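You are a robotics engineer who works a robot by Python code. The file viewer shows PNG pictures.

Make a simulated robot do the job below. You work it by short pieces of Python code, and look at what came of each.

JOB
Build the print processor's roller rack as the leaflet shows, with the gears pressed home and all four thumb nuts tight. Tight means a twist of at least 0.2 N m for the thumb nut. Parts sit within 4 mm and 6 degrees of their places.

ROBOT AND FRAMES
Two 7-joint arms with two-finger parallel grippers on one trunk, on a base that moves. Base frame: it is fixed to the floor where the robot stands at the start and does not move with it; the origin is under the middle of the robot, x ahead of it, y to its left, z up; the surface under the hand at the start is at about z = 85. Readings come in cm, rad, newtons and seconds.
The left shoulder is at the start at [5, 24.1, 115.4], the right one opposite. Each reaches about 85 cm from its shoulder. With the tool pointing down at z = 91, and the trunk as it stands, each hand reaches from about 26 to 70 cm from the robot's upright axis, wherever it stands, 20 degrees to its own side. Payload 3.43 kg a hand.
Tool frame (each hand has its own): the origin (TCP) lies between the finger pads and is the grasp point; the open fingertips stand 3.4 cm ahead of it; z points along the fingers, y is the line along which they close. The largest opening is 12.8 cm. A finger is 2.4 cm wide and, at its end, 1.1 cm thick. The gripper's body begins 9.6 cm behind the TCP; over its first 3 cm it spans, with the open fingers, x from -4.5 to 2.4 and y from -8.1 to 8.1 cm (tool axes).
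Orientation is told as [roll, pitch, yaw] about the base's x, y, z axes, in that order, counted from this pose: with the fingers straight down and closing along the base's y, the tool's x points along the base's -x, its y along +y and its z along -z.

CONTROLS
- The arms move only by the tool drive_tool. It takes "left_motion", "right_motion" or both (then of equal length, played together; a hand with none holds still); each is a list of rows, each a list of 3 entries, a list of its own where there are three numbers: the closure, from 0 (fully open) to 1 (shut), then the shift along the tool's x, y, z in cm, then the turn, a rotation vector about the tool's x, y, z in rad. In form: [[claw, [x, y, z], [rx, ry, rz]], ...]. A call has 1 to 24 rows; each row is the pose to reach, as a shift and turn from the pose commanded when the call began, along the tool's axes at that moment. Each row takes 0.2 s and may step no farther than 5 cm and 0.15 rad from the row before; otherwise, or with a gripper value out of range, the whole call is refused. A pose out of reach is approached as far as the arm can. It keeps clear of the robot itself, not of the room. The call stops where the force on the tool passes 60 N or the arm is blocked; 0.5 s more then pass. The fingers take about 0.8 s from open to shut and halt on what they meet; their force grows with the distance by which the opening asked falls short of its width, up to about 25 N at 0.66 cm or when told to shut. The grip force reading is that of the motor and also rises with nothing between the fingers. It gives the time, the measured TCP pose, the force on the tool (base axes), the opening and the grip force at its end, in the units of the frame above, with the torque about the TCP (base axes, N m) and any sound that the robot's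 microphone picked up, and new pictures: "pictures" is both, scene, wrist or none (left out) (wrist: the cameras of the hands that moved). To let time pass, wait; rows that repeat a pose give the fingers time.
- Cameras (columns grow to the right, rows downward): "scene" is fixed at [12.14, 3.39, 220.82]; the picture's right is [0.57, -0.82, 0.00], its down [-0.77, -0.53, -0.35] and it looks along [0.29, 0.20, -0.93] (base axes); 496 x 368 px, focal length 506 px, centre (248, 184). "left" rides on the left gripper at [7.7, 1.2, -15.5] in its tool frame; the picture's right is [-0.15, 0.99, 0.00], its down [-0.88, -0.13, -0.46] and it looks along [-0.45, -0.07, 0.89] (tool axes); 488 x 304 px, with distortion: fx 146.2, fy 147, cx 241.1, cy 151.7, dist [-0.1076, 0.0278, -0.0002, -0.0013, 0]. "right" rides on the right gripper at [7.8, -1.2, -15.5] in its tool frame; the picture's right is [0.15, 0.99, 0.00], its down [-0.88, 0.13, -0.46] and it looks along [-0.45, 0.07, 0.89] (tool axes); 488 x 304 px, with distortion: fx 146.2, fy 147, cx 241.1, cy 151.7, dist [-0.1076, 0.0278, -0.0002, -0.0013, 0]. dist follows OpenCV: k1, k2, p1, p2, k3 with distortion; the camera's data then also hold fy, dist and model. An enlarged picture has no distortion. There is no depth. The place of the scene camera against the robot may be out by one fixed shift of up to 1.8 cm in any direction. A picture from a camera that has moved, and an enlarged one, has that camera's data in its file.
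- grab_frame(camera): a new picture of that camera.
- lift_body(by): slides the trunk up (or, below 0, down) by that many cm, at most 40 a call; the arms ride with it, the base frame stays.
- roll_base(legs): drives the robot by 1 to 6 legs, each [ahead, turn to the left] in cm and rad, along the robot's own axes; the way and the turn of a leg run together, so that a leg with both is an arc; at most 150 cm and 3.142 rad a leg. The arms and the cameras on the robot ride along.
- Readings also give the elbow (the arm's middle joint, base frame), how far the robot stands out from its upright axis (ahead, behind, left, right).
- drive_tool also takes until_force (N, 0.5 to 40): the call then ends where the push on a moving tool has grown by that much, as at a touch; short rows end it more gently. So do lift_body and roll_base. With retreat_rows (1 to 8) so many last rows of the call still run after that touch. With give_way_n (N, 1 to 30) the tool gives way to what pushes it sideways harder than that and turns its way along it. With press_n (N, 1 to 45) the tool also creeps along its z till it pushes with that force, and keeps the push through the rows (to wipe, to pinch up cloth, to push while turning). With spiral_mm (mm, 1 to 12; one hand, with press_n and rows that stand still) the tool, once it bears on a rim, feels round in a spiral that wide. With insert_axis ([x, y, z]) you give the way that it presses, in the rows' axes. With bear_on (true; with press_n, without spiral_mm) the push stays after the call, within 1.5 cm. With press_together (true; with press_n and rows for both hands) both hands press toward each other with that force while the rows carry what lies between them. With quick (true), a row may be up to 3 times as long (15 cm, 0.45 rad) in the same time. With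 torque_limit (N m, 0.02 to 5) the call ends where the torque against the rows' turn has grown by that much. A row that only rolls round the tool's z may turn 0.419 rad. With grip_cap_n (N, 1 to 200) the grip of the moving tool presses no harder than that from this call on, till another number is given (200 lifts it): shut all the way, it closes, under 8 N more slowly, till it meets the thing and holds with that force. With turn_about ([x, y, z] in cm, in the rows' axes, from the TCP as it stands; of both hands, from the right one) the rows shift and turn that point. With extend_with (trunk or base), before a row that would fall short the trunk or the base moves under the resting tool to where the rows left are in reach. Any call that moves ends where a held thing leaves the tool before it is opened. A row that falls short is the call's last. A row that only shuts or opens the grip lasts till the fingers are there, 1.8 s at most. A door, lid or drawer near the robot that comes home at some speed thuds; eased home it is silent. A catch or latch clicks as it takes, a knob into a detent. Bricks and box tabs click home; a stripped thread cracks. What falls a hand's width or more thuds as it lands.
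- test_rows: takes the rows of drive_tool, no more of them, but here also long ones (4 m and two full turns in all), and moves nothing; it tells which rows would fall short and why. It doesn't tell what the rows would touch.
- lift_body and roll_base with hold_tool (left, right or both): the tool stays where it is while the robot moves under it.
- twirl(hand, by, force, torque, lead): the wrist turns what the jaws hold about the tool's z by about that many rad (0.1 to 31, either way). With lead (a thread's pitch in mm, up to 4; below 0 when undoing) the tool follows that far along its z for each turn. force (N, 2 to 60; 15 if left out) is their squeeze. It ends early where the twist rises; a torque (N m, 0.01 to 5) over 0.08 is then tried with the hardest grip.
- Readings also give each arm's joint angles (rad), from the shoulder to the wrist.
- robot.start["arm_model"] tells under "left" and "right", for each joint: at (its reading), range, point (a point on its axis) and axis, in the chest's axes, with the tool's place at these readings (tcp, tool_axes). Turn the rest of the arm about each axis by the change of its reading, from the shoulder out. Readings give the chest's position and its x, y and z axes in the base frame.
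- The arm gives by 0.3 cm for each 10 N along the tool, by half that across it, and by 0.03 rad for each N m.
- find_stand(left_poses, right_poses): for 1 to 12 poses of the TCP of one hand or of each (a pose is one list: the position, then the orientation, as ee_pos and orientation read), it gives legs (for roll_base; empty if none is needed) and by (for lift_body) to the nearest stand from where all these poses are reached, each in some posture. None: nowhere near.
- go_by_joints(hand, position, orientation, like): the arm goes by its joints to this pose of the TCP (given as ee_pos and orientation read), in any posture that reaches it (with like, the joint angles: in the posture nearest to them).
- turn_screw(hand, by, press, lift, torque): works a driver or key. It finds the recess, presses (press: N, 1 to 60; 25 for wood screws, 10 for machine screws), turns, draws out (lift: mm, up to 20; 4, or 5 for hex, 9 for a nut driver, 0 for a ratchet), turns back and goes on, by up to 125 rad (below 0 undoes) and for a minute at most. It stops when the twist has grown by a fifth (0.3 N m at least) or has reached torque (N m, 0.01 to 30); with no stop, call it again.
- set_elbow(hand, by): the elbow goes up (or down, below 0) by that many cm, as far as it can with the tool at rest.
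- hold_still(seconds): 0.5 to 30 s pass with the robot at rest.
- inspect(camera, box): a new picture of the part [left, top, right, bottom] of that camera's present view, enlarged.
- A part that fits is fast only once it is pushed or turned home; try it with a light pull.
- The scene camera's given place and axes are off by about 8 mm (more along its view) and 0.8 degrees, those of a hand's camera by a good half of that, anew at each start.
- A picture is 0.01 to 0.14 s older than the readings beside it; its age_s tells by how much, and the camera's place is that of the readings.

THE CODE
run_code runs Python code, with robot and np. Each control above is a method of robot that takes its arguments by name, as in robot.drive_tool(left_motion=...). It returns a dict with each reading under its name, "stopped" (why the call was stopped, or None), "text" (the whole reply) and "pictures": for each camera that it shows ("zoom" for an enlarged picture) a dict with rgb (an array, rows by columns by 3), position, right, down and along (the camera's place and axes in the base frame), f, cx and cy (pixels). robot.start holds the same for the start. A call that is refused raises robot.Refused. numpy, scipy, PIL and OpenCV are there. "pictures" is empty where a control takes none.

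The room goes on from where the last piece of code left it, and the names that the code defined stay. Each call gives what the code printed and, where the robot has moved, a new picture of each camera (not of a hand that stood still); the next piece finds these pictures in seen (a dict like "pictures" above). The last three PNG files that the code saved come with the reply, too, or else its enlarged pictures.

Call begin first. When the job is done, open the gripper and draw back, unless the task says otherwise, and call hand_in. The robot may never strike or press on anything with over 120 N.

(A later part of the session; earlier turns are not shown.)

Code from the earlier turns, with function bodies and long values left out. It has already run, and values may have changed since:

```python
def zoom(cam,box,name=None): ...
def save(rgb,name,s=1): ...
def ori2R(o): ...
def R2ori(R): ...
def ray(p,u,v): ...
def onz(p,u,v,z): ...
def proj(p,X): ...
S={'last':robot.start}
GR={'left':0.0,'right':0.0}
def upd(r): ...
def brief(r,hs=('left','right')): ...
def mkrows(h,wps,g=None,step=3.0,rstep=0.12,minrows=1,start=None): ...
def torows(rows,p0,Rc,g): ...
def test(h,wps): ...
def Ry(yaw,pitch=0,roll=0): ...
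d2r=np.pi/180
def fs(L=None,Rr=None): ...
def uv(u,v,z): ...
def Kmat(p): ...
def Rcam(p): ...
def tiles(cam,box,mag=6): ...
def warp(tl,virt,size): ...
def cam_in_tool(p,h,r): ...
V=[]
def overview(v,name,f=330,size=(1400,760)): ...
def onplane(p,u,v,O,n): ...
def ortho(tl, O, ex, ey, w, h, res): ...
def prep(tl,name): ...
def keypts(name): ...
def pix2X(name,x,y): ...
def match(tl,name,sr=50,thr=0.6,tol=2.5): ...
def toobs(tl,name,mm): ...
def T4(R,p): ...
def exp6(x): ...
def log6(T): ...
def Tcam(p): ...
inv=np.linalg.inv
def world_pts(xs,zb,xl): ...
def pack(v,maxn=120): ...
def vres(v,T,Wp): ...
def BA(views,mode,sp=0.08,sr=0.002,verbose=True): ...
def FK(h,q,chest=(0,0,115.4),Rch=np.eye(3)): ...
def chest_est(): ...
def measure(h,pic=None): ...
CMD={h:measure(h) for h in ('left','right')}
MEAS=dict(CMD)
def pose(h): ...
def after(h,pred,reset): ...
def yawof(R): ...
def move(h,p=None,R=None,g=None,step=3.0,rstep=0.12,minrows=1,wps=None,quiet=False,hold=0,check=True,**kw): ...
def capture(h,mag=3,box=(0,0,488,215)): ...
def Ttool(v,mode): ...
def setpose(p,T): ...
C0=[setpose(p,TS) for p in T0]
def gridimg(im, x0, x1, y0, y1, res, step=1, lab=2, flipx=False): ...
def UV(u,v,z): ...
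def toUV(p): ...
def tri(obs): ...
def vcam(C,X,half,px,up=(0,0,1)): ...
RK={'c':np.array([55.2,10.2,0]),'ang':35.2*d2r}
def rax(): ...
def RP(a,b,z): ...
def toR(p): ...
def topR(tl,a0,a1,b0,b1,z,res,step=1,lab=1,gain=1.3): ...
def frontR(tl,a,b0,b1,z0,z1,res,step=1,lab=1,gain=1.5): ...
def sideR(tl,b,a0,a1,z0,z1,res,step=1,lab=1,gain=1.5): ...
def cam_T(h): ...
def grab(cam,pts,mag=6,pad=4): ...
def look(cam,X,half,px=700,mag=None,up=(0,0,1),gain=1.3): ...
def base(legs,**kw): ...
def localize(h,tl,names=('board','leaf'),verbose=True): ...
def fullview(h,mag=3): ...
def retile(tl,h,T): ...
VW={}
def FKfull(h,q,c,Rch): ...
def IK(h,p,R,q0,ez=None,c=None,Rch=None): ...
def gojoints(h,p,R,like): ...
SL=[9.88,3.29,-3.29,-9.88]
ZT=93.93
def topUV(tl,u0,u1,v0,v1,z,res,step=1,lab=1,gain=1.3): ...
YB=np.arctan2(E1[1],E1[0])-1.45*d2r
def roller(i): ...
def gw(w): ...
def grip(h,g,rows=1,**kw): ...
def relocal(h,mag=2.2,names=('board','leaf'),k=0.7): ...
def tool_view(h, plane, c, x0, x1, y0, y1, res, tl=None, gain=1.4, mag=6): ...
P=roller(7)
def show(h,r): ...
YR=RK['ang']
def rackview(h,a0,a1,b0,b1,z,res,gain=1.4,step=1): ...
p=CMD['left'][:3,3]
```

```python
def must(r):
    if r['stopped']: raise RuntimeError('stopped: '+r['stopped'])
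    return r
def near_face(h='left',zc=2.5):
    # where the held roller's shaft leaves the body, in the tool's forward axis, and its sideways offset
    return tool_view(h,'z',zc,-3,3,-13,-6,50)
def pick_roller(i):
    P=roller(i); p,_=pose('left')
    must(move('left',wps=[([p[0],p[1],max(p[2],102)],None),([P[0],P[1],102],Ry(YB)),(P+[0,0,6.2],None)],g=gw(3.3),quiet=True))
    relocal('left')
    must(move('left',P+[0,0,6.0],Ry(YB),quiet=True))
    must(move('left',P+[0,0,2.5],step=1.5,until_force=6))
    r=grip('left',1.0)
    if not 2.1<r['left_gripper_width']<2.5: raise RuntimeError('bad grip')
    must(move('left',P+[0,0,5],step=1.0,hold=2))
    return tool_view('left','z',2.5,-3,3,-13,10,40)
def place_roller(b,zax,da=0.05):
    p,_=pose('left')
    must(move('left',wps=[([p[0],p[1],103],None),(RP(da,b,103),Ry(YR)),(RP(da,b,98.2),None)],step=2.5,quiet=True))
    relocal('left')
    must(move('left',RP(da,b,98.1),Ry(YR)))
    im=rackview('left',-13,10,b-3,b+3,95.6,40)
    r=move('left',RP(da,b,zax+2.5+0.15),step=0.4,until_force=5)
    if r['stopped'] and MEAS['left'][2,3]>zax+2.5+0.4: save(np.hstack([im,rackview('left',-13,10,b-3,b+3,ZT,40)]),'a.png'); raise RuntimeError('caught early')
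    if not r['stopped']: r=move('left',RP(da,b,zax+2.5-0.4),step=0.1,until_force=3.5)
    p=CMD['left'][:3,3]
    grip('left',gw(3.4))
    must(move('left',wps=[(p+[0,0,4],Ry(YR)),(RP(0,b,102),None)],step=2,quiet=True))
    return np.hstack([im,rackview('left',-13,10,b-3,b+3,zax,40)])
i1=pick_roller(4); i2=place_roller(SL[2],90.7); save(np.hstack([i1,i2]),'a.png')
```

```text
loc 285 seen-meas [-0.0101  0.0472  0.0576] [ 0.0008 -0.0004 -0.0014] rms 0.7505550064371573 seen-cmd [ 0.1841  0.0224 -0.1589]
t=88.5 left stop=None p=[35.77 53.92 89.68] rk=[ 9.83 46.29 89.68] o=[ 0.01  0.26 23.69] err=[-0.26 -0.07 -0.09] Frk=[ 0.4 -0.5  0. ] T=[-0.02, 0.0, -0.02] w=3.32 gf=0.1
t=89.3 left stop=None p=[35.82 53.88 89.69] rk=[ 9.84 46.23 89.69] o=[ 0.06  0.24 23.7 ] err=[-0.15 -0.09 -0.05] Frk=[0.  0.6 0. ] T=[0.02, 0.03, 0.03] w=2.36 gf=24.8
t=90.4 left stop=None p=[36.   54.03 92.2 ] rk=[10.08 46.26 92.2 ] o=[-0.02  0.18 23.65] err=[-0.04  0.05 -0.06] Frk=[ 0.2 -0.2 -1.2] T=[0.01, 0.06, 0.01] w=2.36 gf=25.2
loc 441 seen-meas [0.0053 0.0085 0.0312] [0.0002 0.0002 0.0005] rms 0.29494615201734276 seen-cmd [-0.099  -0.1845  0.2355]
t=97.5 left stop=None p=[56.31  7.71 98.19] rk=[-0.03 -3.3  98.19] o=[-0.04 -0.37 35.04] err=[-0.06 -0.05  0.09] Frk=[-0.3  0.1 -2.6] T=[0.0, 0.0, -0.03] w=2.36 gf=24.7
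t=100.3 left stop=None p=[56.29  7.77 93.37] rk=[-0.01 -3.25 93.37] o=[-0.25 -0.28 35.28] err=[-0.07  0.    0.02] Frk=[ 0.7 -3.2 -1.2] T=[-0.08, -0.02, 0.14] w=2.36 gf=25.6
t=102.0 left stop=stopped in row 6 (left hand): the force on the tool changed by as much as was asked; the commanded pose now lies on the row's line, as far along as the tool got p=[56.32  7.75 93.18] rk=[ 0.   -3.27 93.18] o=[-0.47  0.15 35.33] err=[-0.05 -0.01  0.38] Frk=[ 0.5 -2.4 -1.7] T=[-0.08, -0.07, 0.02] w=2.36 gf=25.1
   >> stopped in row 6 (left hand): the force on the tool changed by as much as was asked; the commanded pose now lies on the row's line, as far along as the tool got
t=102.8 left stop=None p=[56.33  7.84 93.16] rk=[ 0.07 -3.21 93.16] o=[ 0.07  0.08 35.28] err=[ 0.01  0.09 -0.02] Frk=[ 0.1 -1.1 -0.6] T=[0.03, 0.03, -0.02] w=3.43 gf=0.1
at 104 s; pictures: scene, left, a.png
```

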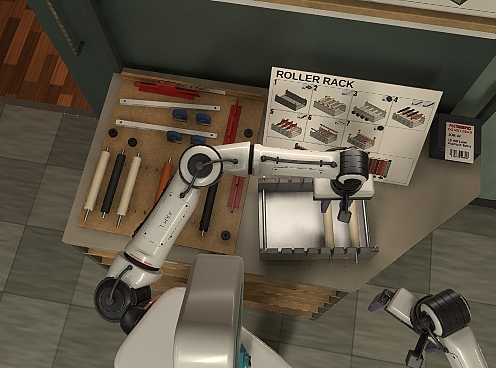

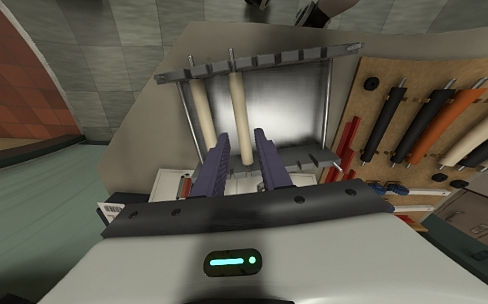

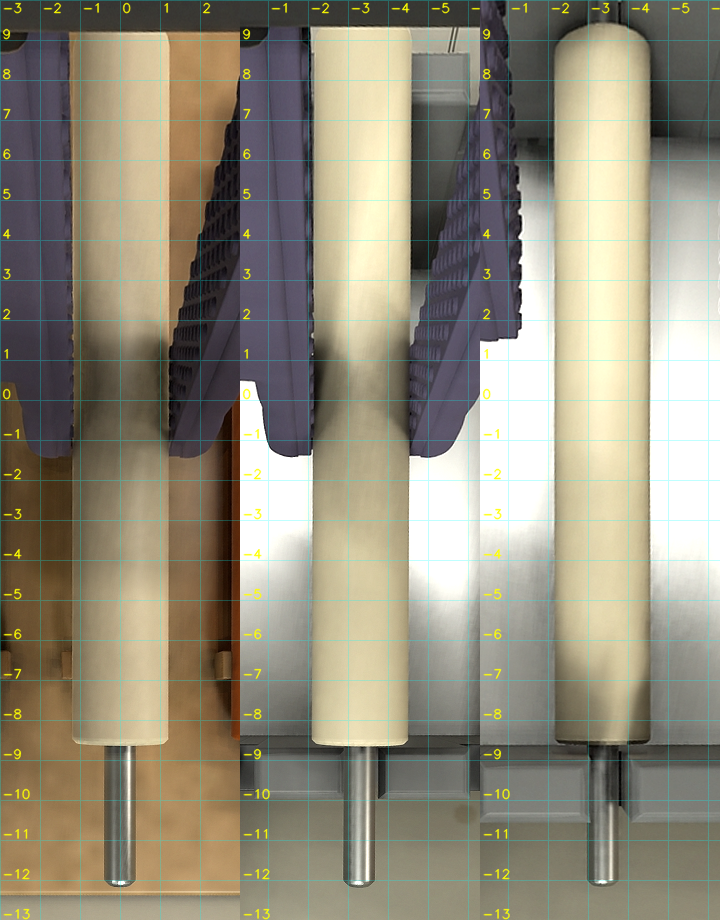

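```python
i1=pick_roller(3); i2=place_roller(SL[1],90.7); save(np.hstack([i1,i2]),'a.png')
P=roller(1); test('left',[([P[0],P[1],102],Ry(YB)),(P+[0,0,2.5],None)])
print(S['last']['left_joint angles'],S['last']['left_elbow'])
```

```text
loc 285 seen-meas [0.0165 0.0552 0.1521] [ 0.0013 -0.0009  0.0014] rms 0.6325848425100962 seen-cmd [0.1022 0.206  0.0343]
t=112.0 left stop=None p=[34.29 58.18 89.66] rk=[11.06 50.63 89.66] o=[ 0.11 -0.1  23.38] err=[ 0.09 -0.02 -0.1 ] Frk=[-0.1 -0.4  0. ] T=[-0.02, 0.01, 0.0] w=3.33 gf=0.0
t=112.8 left stop=None p=[34.25 58.13 89.81] rk=[11.01 50.61 89.81] o=[ 0.06 -0.05 23.43] err=[ 0.03 -0.06  0.08] Frk=[-0.2  0.1  0.2] T=[0.0, 0.02, 0.0] w=2.33 gf=25.6
t=113.8 left stop=None p=[34.22 58.13 92.28] rk=[10.98 50.63 92.28] o=[ 0.13 -0.01 23.44] err=[ 0.03 -0.07  0.02] Frk=[-0.1 -0.2 -1.4] T=[0.01, 0.0, 0.01] w=2.33 gf=24.5
loc 419 seen-meas [-0.0404 -0.002   0.056 ] [0.0016 0.0003 0.0013] rms 0.3328068686012308 seen-cmd [-0.0348  0.0572  0.1237]
t=120.7 left stop=None p=[52.64 13.12 98.06] rk=[ 0.09  3.23 98.06] o=[ 0.15 -0.21 35.15] err=[ 0.06 -0.03 -0.04] Frk=[-0.4 -0.6 -2.3] T=[-0.03, 0.03, -0.01] w=2.33 gf=25.6
t=123.4 left stop=None p=[52.59 13.08 93.31] rk=[ 0.02  3.23 93.31] o=[ 0.08 -0.13 35.16] err=[ 0.02 -0.07 -0.04] Frk=[ 0.2 -0.8 -1.6] T=[-0.03, -0.03, 0.03] w=2.33 gf=25.5
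t=124.9 left stop=stopped in row 5 (left hand): the force on the tool changed by as much as was asked; the commanded pose now lies on the row's line, as far along as the tool got p=[52.62 13.09 93.2 ] rk=[ 0.06  3.21 93.2 ] o=[-0.02  0.08 35.13] err=[ 0.05 -0.06  0.4 ] Frk=[-0.2  0.1  0.2] T=[0.01, 0.02, 0.02] w=2.33 gf=24.6
   >> stopped in row 5 (left hand): the force on the tool changed by as much as was asked; the commanded pose now lies on the row's line, as far along as the tool got
t=125.6 left stop=None p=[52.63 13.09 93.19] rk=[ 0.06  3.21 93.19] o=[-0.01  0.08 35.14] err=[ 0.    0.   -0.01] Frk=[ 0.7  0.2 -0.1] T=[0.01, 0.0, -0.02] w=3.45 gf=0.1
every row is in reach
[1.812, 0.363, -1.576, 1.499, 1.789, -1.667, 1.806] [39.77, 40.12, 122.25]
at 127 s; pictures: scene, left, a.png
```

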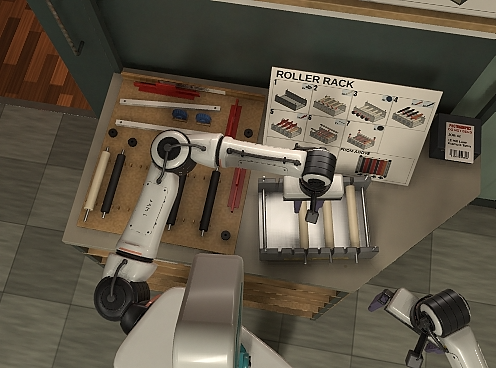

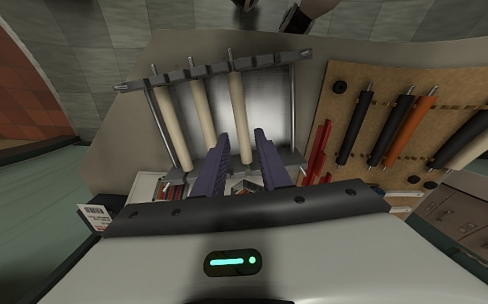

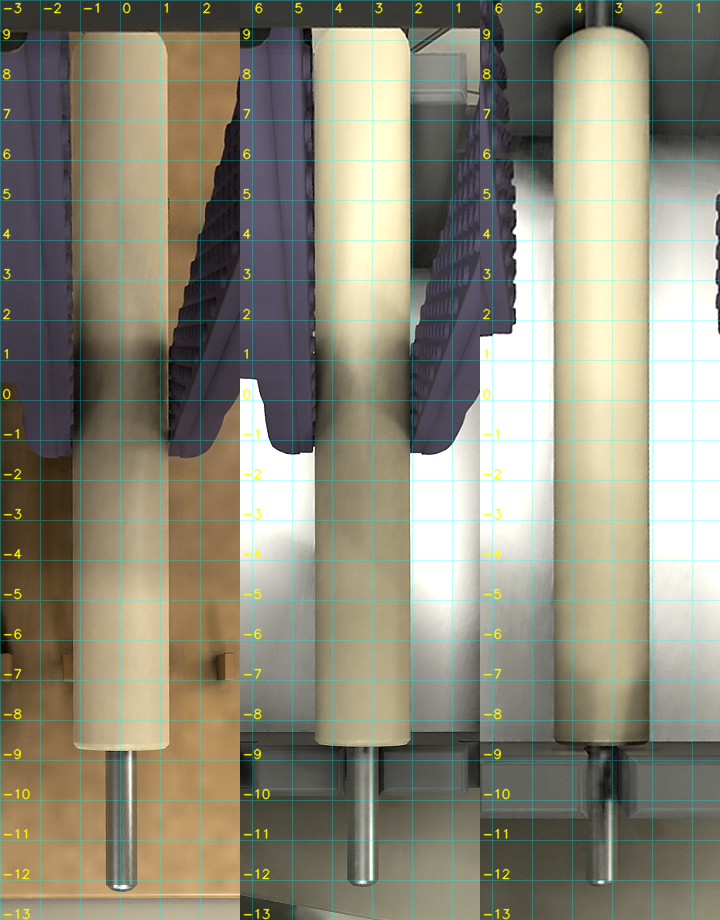

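```python
i1=pick_roller(1); print(S['last']['left_joint angles'],S['last']['left_elbow']); i2=place_roller(SL[0],90.7); save(np.hstack([i1,i2]),'a.png')
```

```text
loc 247 seen-meas [ 0.1372 -0.0458  0.1915] [ 0.0011 -0.0001 -0.0002] rms 0.5638854556058008 seen-cmd [-0.0041 -0.0513  0.0149]
t=134.8 left stop=None p=[30.44 66.52 89.79] rk=[12.74 59.66 89.79] o=[-0.16 -0.01 23.79] err=[-0.07 -0.11  0.03] Frk=[ 0.6 -1.1 -0.2] T=[0.01, 0.0, 0.0] w=3.32 gf=0.0
t=135.5 left stop=None p=[30.42 66.53 89.77] rk=[12.72 59.68 89.77] o=[-0.16 -0.02 23.8 ] err=[-0.08 -0.07  0.  ] Frk=[0.1 0.  0.1] T=[0.04, 0.01, 0.0] w=2.33 gf=25.0
t=136.6 left stop=None p=[30.37 66.6  92.31] rk=[12.72 59.77 92.31] o=[-0.11  0.   23.94] err=[-0.14 -0.03  0.05] Frk=[-0.1  0.2 -1.3] T=[0.05, 0.02, -0.01] w=2.33 gf=25.1
[1.429, 2.0, -1.482, 1.861, 1.618, -1.515, 0.323] [0.85, 61.95, 117.73]
loc 344 seen-meas [-0.0604  0.0857  0.0812] [0.     0.0013 0.0016] rms 0.40127662153599525 seen-cmd [-0.0406  0.029   0.0058]
t=143.9 left stop=None p=[48.78 18.54 98.01] rk=[ 0.06  9.89 98.01] o=[-0.13 -0.03 35.4 ] err=[ 0.    0.01 -0.09] Frk=[-0.5  0.3 -1.6] T=[0.0, -0.03, 0.01] w=2.33 gf=25.5
t=146.6 left stop=None p=[48.73 18.49 93.24] rk=[-0.01  9.87 93.24] o=[-0.02 -0.04 35.36] err=[-0.04 -0.04 -0.11] Frk=[ 0.2  0.2 -1.4] T=[-0.01, 0.02, 0.01] w=2.33 gf=25.0
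t=148.1 left stop=stopped in row 5 (left hand): the force on the tool changed by as much as was asked; the commanded pose now lies on the row's line, as far along as the tool got p=[48.71 18.57 93.14] rk=[ 0.02  9.95 93.14] o=[ 0.07 -0.04 35.42] err=[-0.06  0.04  0.34] Frk=[-0.7 -1.1 -1.4] T=[0.0, -0.03, 0.03] w=2.33 gf=25.0
   >> stopped in row 5 (left hand): the force on the tool changed by as much as was asked; the commanded pose now lies on the row's line, as far along as the tool got
t=148.8 left stop=None p=[48.65 18.54 93.18] rk=[-0.04  9.96 93.18] o=[ 0.02 -0.07 35.5 ] err=[-0.06 -0.02  0.05] Frk=[ 0.4 -0.3 -0.6] T=[0.01, 0.01, -0.06] w=3.43 gf=0.1
at 150 s; pictures: scene, left, a.png
```

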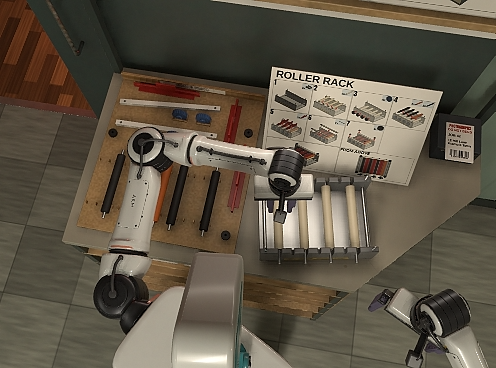

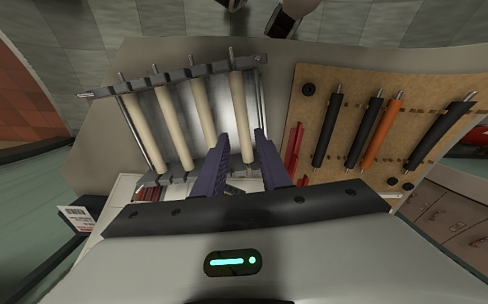

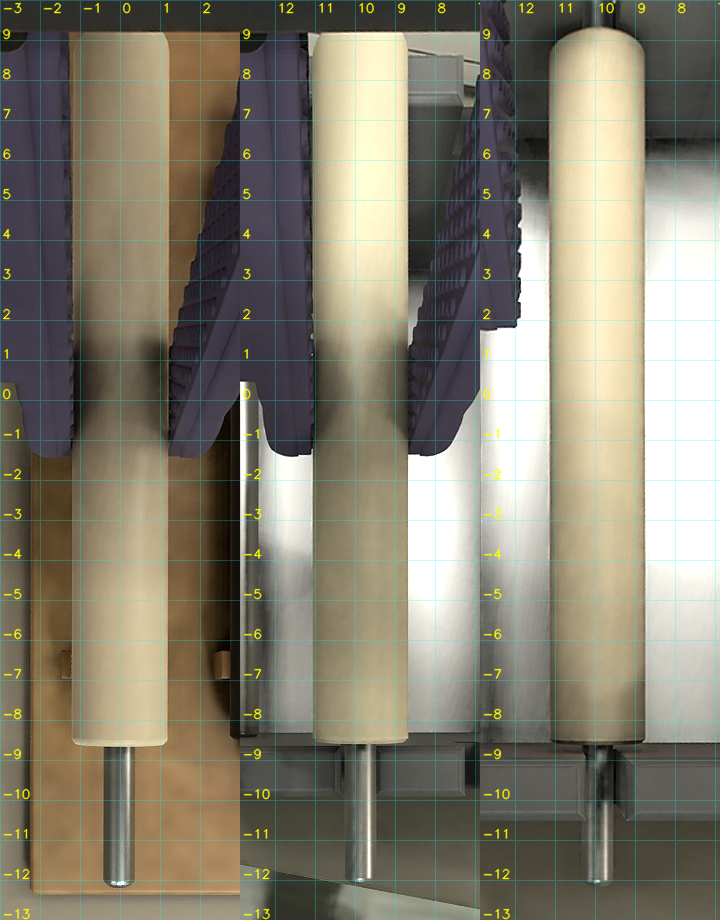

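```python
BA1=np.array([np.cos(YB),np.sin(YB),0]); BA2=np.cross([0,0,1],BA1)
def BP(a,b,z): return a*BA1+b*BA2+np.array([0,0,z])
def toB(p): return np.array([p@BA1,p@BA2,p[2]])
def topB(tl,a0,a1,b0,b1,z,res,gain=1.5):
    im,_=ortho(tl,BP(a0,b1,z),-BA2,BA1,b1-b0,a1-a0,res)
    return gridimg(np.clip(im*float(gain),0,255).astype(np.uint8),b1,b0,a0,a1,res,1,1)
def frontB(tl,a,b0,b1,z0,z1,res,gain=1.8):
    im,_=ortho(tl,BP(a,b1,z0),-BA2,np.array([0,0,1.]),b1-b0,z1-z0,res)
    return gridimg(np.clip(im*float(gain),0,255).astype(np.uint8),b1,b0,z0,z1,res,1,1)
save(np.hstack([topB(t,69,81,20.5,34.5,90.5,54) for t in (VW['gearS'],C0)]),'a.png')
save(np.vstack([np.hstack([frontB(t,a,20.5,34.5,85,92,54) for t in (VW['gearF'],V[0]['ct'])]) for a in (70.9,77.9)]),'b.png')
```

```text
at 150 s; pictures: a.png, b.png
```

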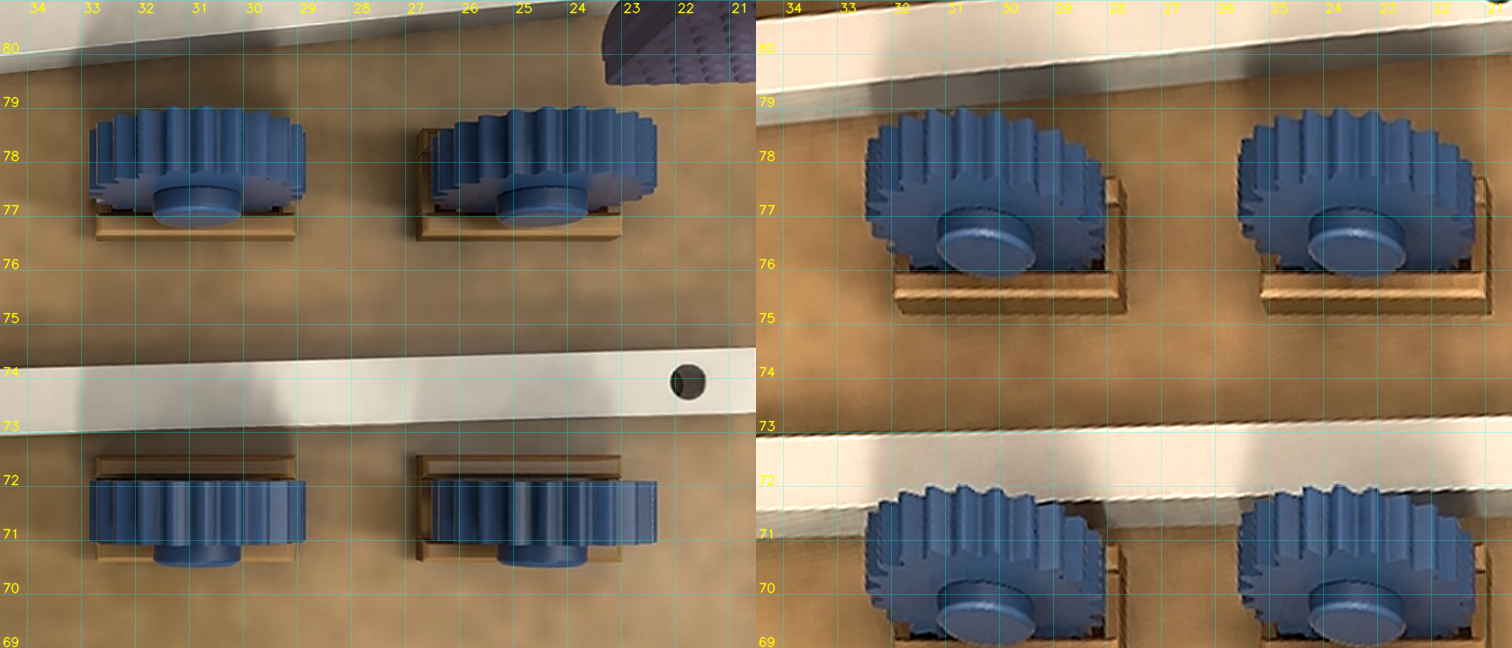

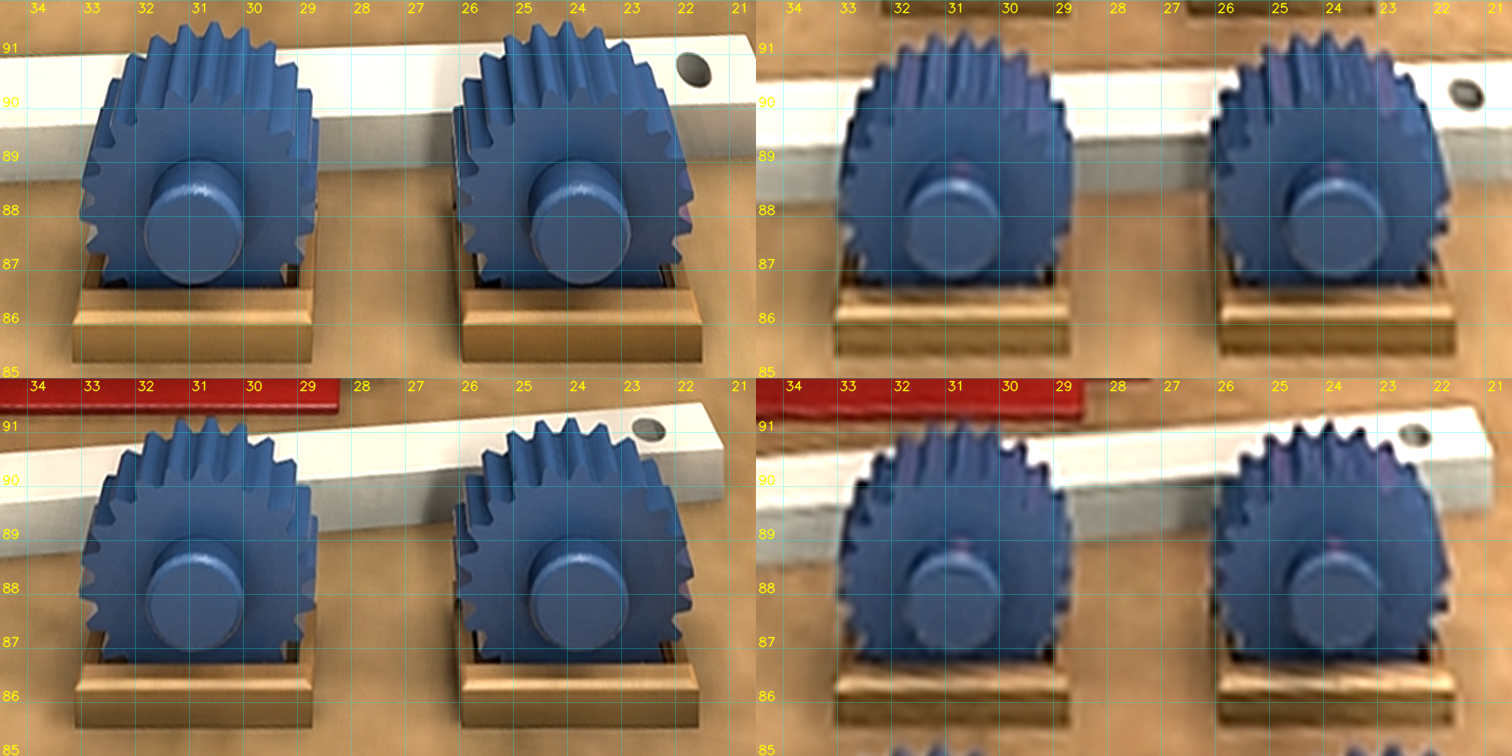

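```python
GE=[BP(71.48,23.87,88.24),BP(71.48,30.85,88.24),BP(78.48,23.87,88.24),BP(78.48,30.85,88.24)]
GOFF=0.4
def tool_front(h,c,y0,y1,z0,z1,res,gain=1.8):
    # plane at c ahead of the TCP (ahead = -tool x); picture x = -tool y, picture up = -tool z
    return tool_view(h,'x',-c,y0,y1,z0,z1,res,gain=gain)
def over_gear(i):
    G=GE[i]-GOFF*BA1; p,_=pose('left')
    must(move('left',wps=[([p[0],p[1],max(p[2],102)],None),([G[0],G[1],102],Ry(YB)),(G+[0,0,7.2],None)],g=gw(5.4),quiet=True))
    relocal('left')
    must(move('left',G+[0,0,6.6],Ry(YB)))
    must(move('left',G+[0,0,2.5],step=1.2,until_force=5))
    return G
G=over_gear(0)
T=relocal('left'); print('gear in tool',(inv(MEAS['left'])@np.r_[GE[0],1])[:3])
i1=tool_front('left',GOFF-0.6,-4,4,-6,4,70); save(i1,'a.png')
```

```text
loc 574 seen-meas [ 0.0115 -0.0491 -0.015 ] [0.0007 0.0006 0.001 ] rms 0.5230655850316919 seen-cmd [-0.1063 -0.0319 -0.0086]
t=154.7 left stop=None p=[55.6  50.3  94.67] rk=[23.94 31.91 94.67] o=[ 0.08 -0.02 23.66] err=[ 0.   -0.01 -0.17] Frk=[ 0.2 -0.  -0.5] T=[0.0, 0.01, 0.02] w=5.43 gf=0.1
t=156.7 left stop=None p=[55.66 50.31 90.58] rk=[23.99 31.88 90.58] o=[ 0.12 -0.1  23.66] err=[ 0.06  0.   -0.16] Frk=[0.5 0.2 0.8] T=[0.0, 0.02, 0.0] w=5.43 gf=0.1
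loc 506 seen-meas [-0.0063 -0.0613  0.11  ] [0.0012 0.0006 0.0013] rms 0.6122850498154377 seen-cmd [ 0.0382 -0.0605 -0.0133]
gear in tool [-0.3727  0.0741  2.4461]
at 157 s; pictures: scene, left, a.png
```

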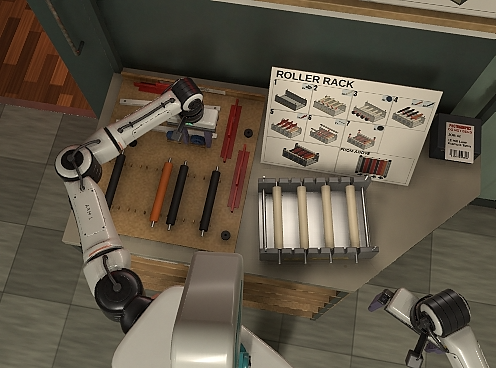

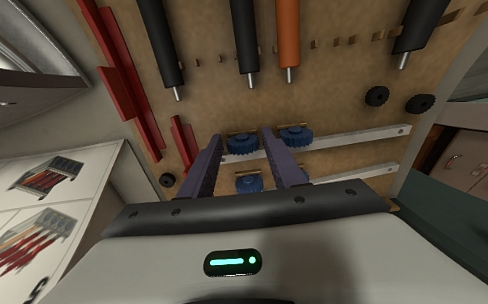

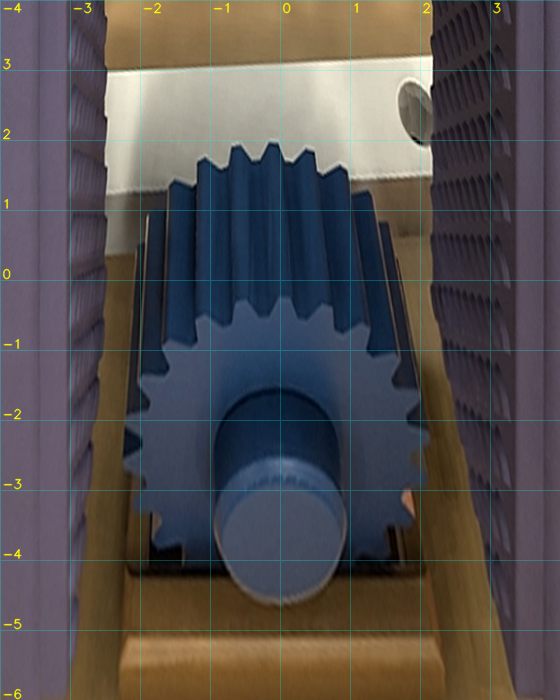

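```python
r=grip('left',1.0)
i2=tool_front('left',GOFF-0.6,-4,4,-6,4,70)
must(move('left',G+[0,0,5.5],step=1.0,hold=2))
i3=tool_front('left',GOFF-0.6,-4,4,-6,4,70); save(np.hstack([i2,i3]),'a.png')
must(move('left',G+[0,0,14],step=3))
print(S['last']['right_joint angles'])
for yw,pt in ((60,-45),(80,-45),(100,-45)):
    for p in (RP(-14,-14,100),):
        test('right',[(p,Ry(yw*d2r,pt*d2r))])
```

```text
t=157.8 left stop=None p=[55.73 50.24 90.67] rk=[24.01 31.78 90.67] o=[ 0.1   0.01 23.67] err=[ 0.09 -0.03 -0.02] Frk=[-0.  -0.1  0.1] T=[0.01, 0.0, 0.01] w=4.23 gf=25.1
t=159.1 left stop=None p=[55.67 50.33 93.71] rk=[24.01 31.89 93.71] o=[ 0.18 -0.07 23.63] err=[ 0.07  0.02 -0.03] Frk=[ 0.  -0.4  0.2] T=[0.01, 0.02, -0.01] w=4.23 gf=25.1
t=160.3 left stop=None p=[ 55.71  50.39 102.3 ] rk=[ 24.09  31.92 102.3 ] o=[ 0.06 -0.09 23.59] err=[0.12 0.09 0.06] Frk=[ 0.3 -0.6 -0.5] T=[0.01, -0.01, 0.02] w=4.23 gf=25.2
[1.997, 1.025, -1.477, 2.046, -1.152, 1.868, -2.051]
right hand would fall short: row 1 (row 1: joint 7 at its end (1 is at the shoulder); short by 3.4 cm and 0.262 rad; another posture of the arm reaches the last pose; with extend_with the robot looks for a place from which the rows are in reach)
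right hand would fall short: row 1 (row 1: joint 7 at its end (1 is at the shoulder); short by 7.5 cm and 0.646 rad; another posture of the arm reaches the last pose; with extend_with the robot looks for a place from which the rows are in reach)
right hand would fall short: row 1 (row 1: joint 7 at its end (1 is at the shoulder); short by 8.9 cm and 0.925 rad; another posture of the arm reaches the last pose; with extend_with the robot looks for a place from which the rows are in reach)
at 160 s; pictures: scene, left, a.png
```

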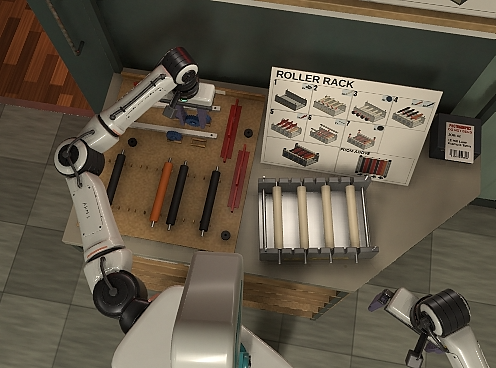

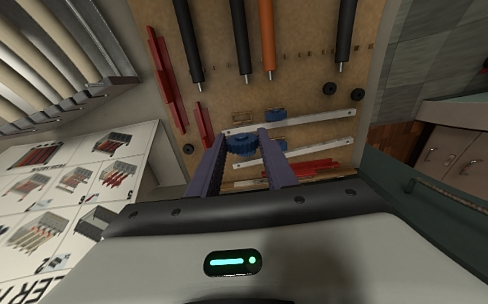

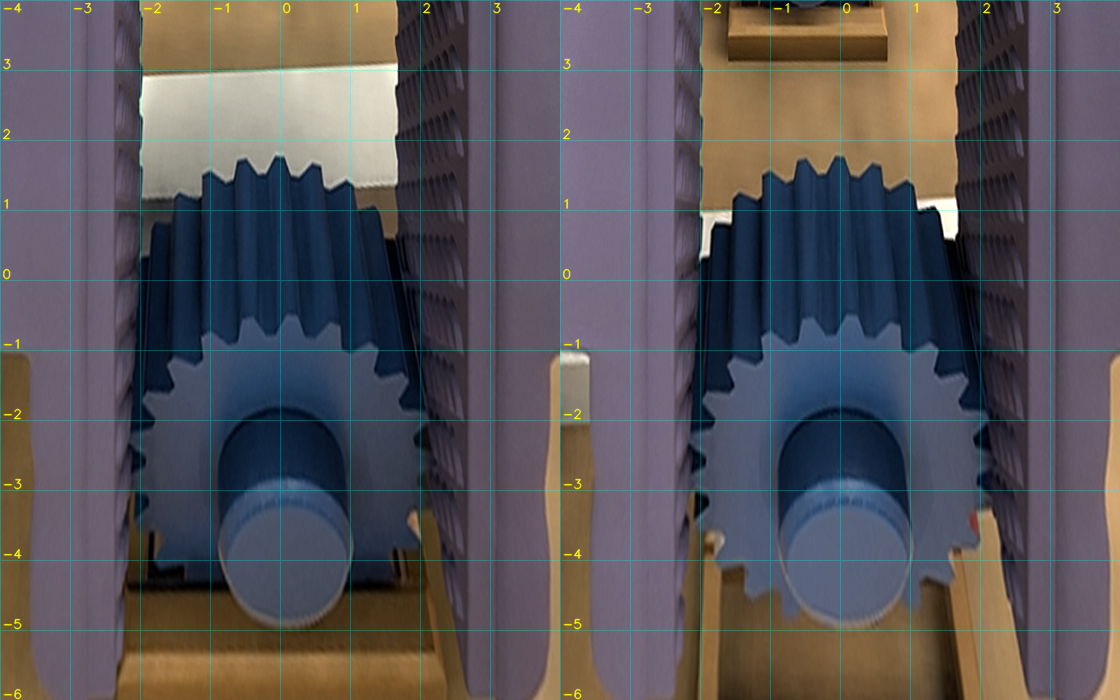

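```python
must(move('left',wps=[([48,35,108],Ry(-30*d2r)),([42,17,111],Ry(-95*d2r))]))
must(move('right',wps=[([40,-12,109],Ry(0,0,0.3)),([44,0,105],Ry(0,0,45*d2r))],g=1.0))
T=MEAS['left']; Gc=(T@np.array([-0.87,0,2.45,1]))[:3]
a=look('right',Gc,4,700,gain=1.8)
im,_=ortho(a['tl'],(T@np.array([-0.87,-4,6,1]))[:3],T[:3,1],-T[:3,2],8,8,87.5)
save(np.hstack([a['rgb'],gridimg(np.clip(im*1.8,0,255).astype(np.uint8),-4,4,-6,2,87.5,1,1)]),'a.png')
```

```text
t=164.3 left stop=None p=[ 42.11  17.19 111.21] rk=[ -6.17  12.63 111.21] o=[  0.1   -0.42 -95.01] err=[0.11 0.19 0.21] Frk=[ 0.2 -0.6 -0.2] T=[-0.03, -0.02, 0.01] w=4.23 gf=24.8
t=166.3 right stop=None p=[ 43.89  -0.07 104.77] rk=[-14.66  -2.51 104.77] o=[44.86 -0.04 -0.12] err=[-0.11 -0.07 -0.23] Frk=[ 1.  -0.6  0.1] T=[0.03, 0.0, -0.03] w=0.0 gf=19.2
at 166 s; pictures: scene, right, left, a.png
```

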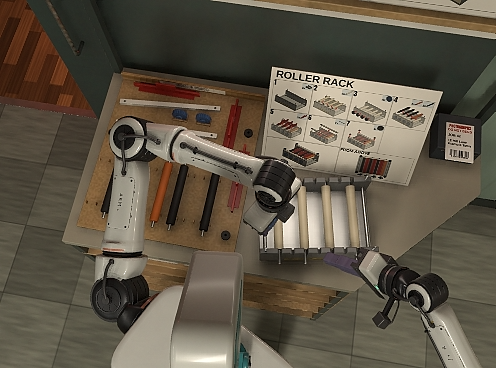

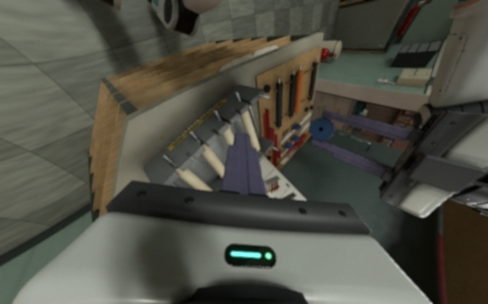

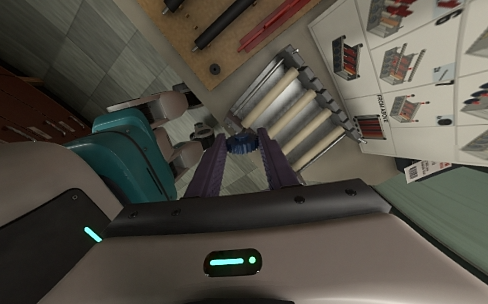

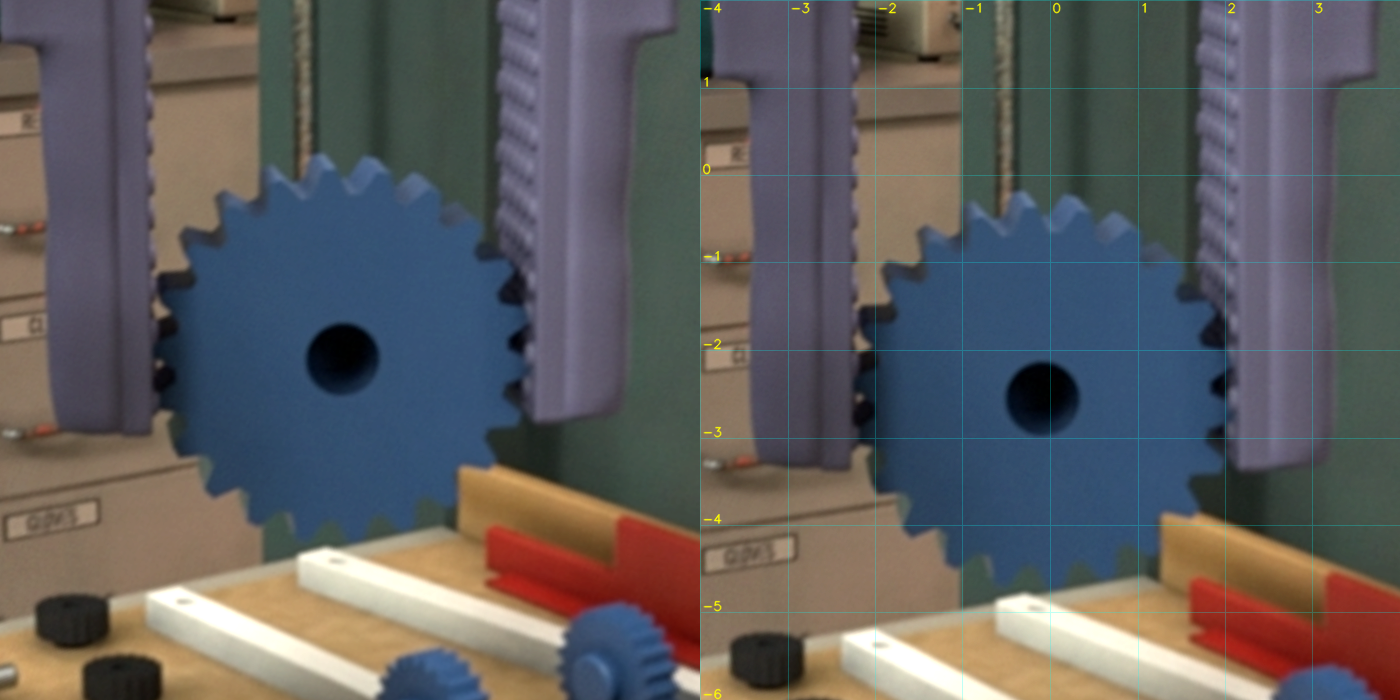

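```python
must(move('right',wps=[([42,-10,105],Ry(0.2,0,45*d2r)),(RP(-14,-19,99),Ry(YR,0,50*d2r))]))
must(move('left',wps=[(RP(-12,10.5,105),Ry(-30*d2r)),(RP(-14.3,SL[0],102),Ry(YR)),(RP(-14.3,SL[0],93.25),None)]))
T=relocal('left')
print(S['last']['left_joint angles'])
must(move('left',RP(-13.6,SL[0],93.23),Ry(YR),step=0.5))
T=relocal('left'); print(toR(MEAS['left'][:3,3]))
a=look('right',RP(-12.5,SL[0],91.5),4.5,600,gain=1.8)
save(np.hstack([a['rgb'],rackview('left',-16,-8,SL[0]-4,SL[0]+4,90.7,75)]),'a.png')
```

```text
Traceback (most recent call last):
  File "code43", line 1, in <module>
    must(move('right',wps=[([42,-10,105],Ry(0.2,0,45*d2r)),(RP(-14,-19,99),Ry(YR,0,50*d2r))]))
         ~~~~^^^^^^^^^^^^^^^^^^^^^^^^^^^^^^^^^^^^^^^^^^^^^^^^^^^^^^^^^^^^^^^^^^^^^^^^^^^^^^^^
  File "code16", line 49, in move
    if 'every row is in reach' not in tr['text']: raise RuntimeError('not moved: '+tr['text'])
                                                  ^^^^^^^^^^^^^^^^^^^^^^^^^^^^^^^^^^^^^^^^^^^^
RuntimeError: not moved: right hand would fall short: row 2 (row 2: joint 6, 7 at its end (1 is at the shoulder); short by 3.5 cm and 0.105 rad; another posture of the arm reaches the last pose; with extend_with the robot looks for a place from which the rows are in reach)
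at 166 s; pictures: scene
```

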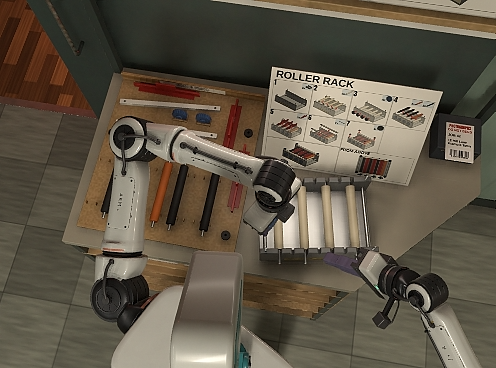

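```python
must(move('right',[36,-24,110],Ry(0,-0.3,30*d2r)))
q=np.array(S['last']['right_joint angles']); print(q,S['last']['right_elbow'])
q2=q.copy(); q2[4]+=np.pi*(1 if q[4]<0 else -1); q2[5]*=-1; q2[6]+=np.pi*(1 if q[6]<0 else -1); print(q2)
for p,R in [(RP(-14,-19,99),Ry(YR,0,50*d2r)),(RP(-5,-13,92),Ry(YR+np.pi/2,-50*d2r)),(RP(-9.5,-12.5,94),Ry(YR+np.pi/2,-50*d2r)),([36,-24,110],Ry(0,-0.3,30*d2r))]:
    print(IK('right',np.array(p,float),R,q2,ez=118))
```

```text
t=168.6 right stop=None p=[ 36.1  -23.98 110.29] rk=[-34.81 -17.55 110.29] o=[ 30.21 -17.25  -0.02] err=[0.1  0.02 0.29] Frk=[ 0.1 -0.1  0.1] T=[-0.02, -0.01, 0.02] w=0.0 gf=19.8
[ 1.639  1.696 -1.164  2.161 -0.958  1.464 -2.704] [4.66, -46.82, 117.67]
[ 1.639   1.696  -1.164   2.161   2.1836 -1.464   0.4376]
(array([ 1.6178,  0.5624, -1.8235,  0.8267,  2.5566, -1.7881, -0.3808]), np.float64(0.0008458027937604227), array([ 34.8018, -31.9311, 117.9914]))
(array([ 1.5218,  0.1652, -2.1489,  0.4276,  2.8623, -1.7152, -2.0817]), np.float64(0.33205831872781405), array([ 38.8341, -20.659 , 114.6067]))
(array([ 1.6299,  0.4223, -2.06  ,  0.8925,  2.7512, -1.5552, -1.9807]), np.float64(0.0012770373688319914), array([ 36.7283, -28.2189, 117.9834]))
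(array([ 1.597 ,  1.7082, -1.1366,  2.1727,  2.18  , -1.4521,  0.4339]), np.float64(5.524373740666573e-06), array([  4.3791, -46.6128, 117.9989]))
at 169 s; pictures: scene, right
```

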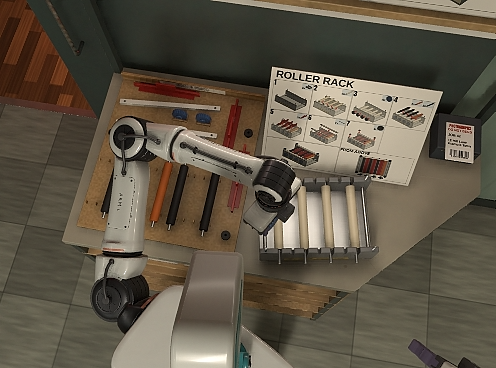

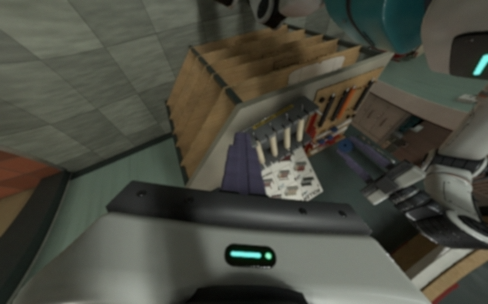

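```python
must(move('right',wps=[(RP(-16,-19,106),Ry(0.1,0,45*d2r)),(RP(-12,-19,100),Ry(10*d2r,0,50*d2r))]))
must(move('left',wps=[(RP(-12,10.5,105),Ry(-30*d2r)),(RP(-14.3,SL[0],102),Ry(YR)),(RP(-14.3,SL[0],93.25),None)]))
T=relocal('left')
print(S['last']['left_joint angles'])
must(move('left',RP(-13.6,SL[0],93.23),Ry(YR),step=0.5))
T=relocal('left'); print(toR(MEAS['left'][:3,3]))
a=look('right',RP(-12.5,SL[0],91.5),4.5,600,gain=1.8)
save(np.hstack([a['rgb'],rackview('left',-16,-8,SL[0]-4,SL[0]+4,90.7,75)]),'a.png')
```

```text
t=171.1 right stop=None p=[ 55.44 -11.99  99.73] rk=[-12.1  -18.9   99.73] o=[49.98  0.18  9.81] err=[-0.14  0.02 -0.27] Frk=[ 0.4  0.1 -0.7] T=[0.02, -0.03, -0.02] w=0.0 gf=19.8
t=176.2 left stop=None p=[37.01 10.16 93.46] rk=[-14.39   9.82  93.46] o=[ 0.24 -0.12 35.1 ] err=[-0.03 -0.1   0.21] Frk=[-0.1 -0.7 -1.2] T=[-0.02, 0.03, -0.01] w=4.23 gf=25.1
loc 152 seen-meas [ 0.0076  0.0859 -0.0485] [-0.0002  0.0001  0.0018] rms 0.4664774606973821 seen-cmd [-0.0178  0.0107  0.1114]
[1.981, 0.272, -1.967, 2.063, 1.812, -1.155, 2.318]
t=176.8 left stop=None p=[37.57 10.71 93.22] rk=[-13.61   9.95  93.22] o=[ 0.18 -0.07 35.12] err=[-0.05  0.05 -0.01] Frk=[ 0.   0.  -0.9] T=[0.0, -0.04, 0.0] w=4.23 gf=24.8
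loc 142 seen-meas [-0.0212  0.0562  0.0236] [0.0002 0.0001 0.0017] rms 0.4527887942983631 seen-cmd [-0.0613  0.0963  0.0159]
[-13.5978  10.0126  93.2433]
at 177 s; pictures: scene, right, left, a.png
```

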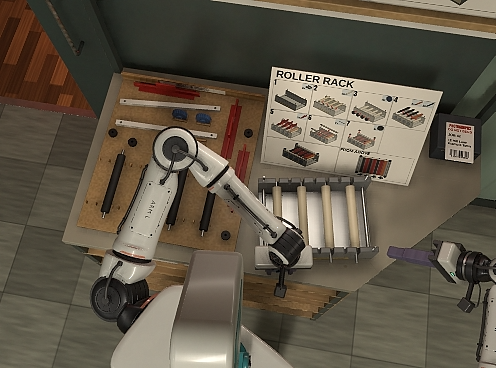

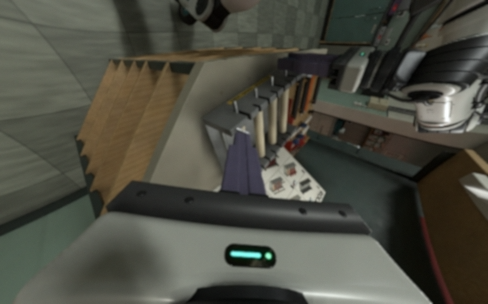

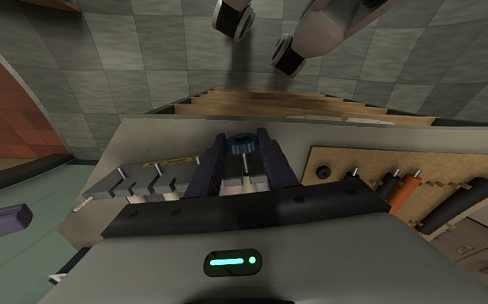

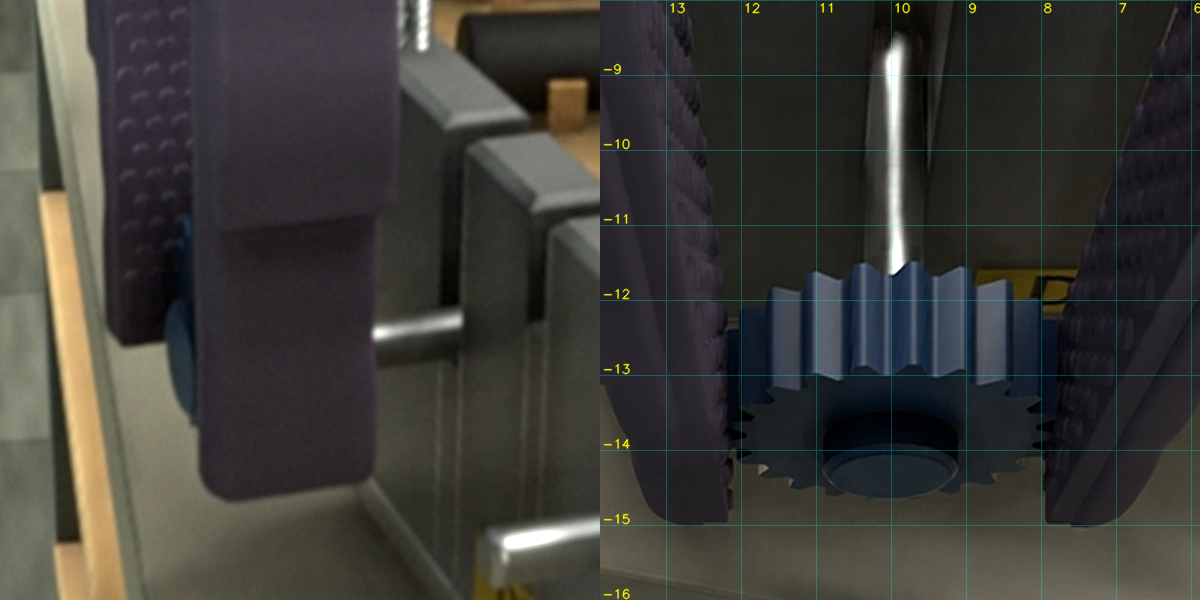

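```python
def frk(r,h='left'):
    F=np.array(r.get(h+'_mean force',r[h+'_wrist_force'])); A,B=rax(); return np.array([F@A,F@B,F[2]])
def stepmove(p,R=None,h='left',hold=3):
    p0,Rc=pose(h); R=Rc if R is None else R
    r=upd(robot.drive_tool(**{h+'_motion':torows([(np.array(p,float),R)]*(hold+1),p0,Rc,GR[h])}))
    m=measure(h); MEAS[h]=m; CMD[h]=T4(R,p) if not r['stopped'] else m
    A,B=rax(); Tq=np.array(r[h+'_torque'])
    print('cmd',toR(np.array(p)).round(2),'meas',toR(m[:3,3]).round(2),'F',frk(r,h).round(1),'T',np.round([Tq@A,Tq@B,Tq[2]],2),r['stopped'] or '',*[l for l in r['text'].split('\n') if l.split(':')[0] not in S['keys'] and not l.startswith('at ') and 'allow a turn' not in l])
    return r
for a_ in np.arange(-13.3,-11.9,0.12):
    r=stepmove(RP(a_,9.92,93.23),Ry(YR))
    if np.linalg.norm(frk(r))>6: break
save(rackview('left',-16,-6,SL[0]-4,SL[0]+4,90.7,75),'a.png')
```

```text
cmd [-13.3    9.92  93.23] meas [-13.36   9.95  93.29] F [-0.1  0.1 -0.4] T [-0.03 -0.    0.  ] 
cmd [-13.18   9.92  93.23] meas [-13.19   9.9   93.24] F [-0.1  0.5 -0.1] T [-0.01  0.02 -0.03] 
cmd [-13.06   9.92  93.23] meas [-13.13   9.88  93.25] F [ 0.1  0.3 -0.4] T [ 0.02 -0.    0.02] 
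cmd [-12.94   9.92  93.23] meas [-12.96   9.88  93.22] F [-0.2 -0.2 -0.3] T [ 0.    0.02 -0.01] 
cmd [-12.82   9.92  93.23] meas [-12.92   9.93  93.24] F [-0.1 -0.3 -0.4] T [ 0.01  0.03 -0.03] 
cmd [-12.7    9.92  93.23] meas [-12.79   9.89  93.19] F [-1.1 -0.4 -0.9] T [0.   0.06 0.  ] 
cmd [-12.58   9.92  93.23] meas [-12.64   9.86  93.21] F [-0.2 -0.2 -0.8] T [-0.05  0.03  0.03] 
cmd [-12.46   9.92  93.23] meas [-12.54   9.88  93.22] F [-0.2 -0.2 -0.8] T [-0.07  0.02  0.02] 
cmd [-12.34   9.92  93.23] meas [-12.39   9.87  93.29] F [-0.1 -0.  -1.2] T [-0.01 -0.01  0.  ] 
cmd [-12.22   9.92  93.23] meas [-12.29   9.88  93.29] F [-0.2 -0.  -0.9] T [-0.01  0.04 -0.02] 
cmd [-12.1    9.92  93.23] meas [-12.25   9.86  93.22] F [-0.5  0.1 -1. ] T [0.02 0.01 0.04] 
cmd [-11.98   9.92  93.23] meas [-12.06   9.94  93.15] F [-0.  -1.5 -1. ] T [-0.06  0.02 -0.06]
at 188 s; pictures: scene, left, a.png
```

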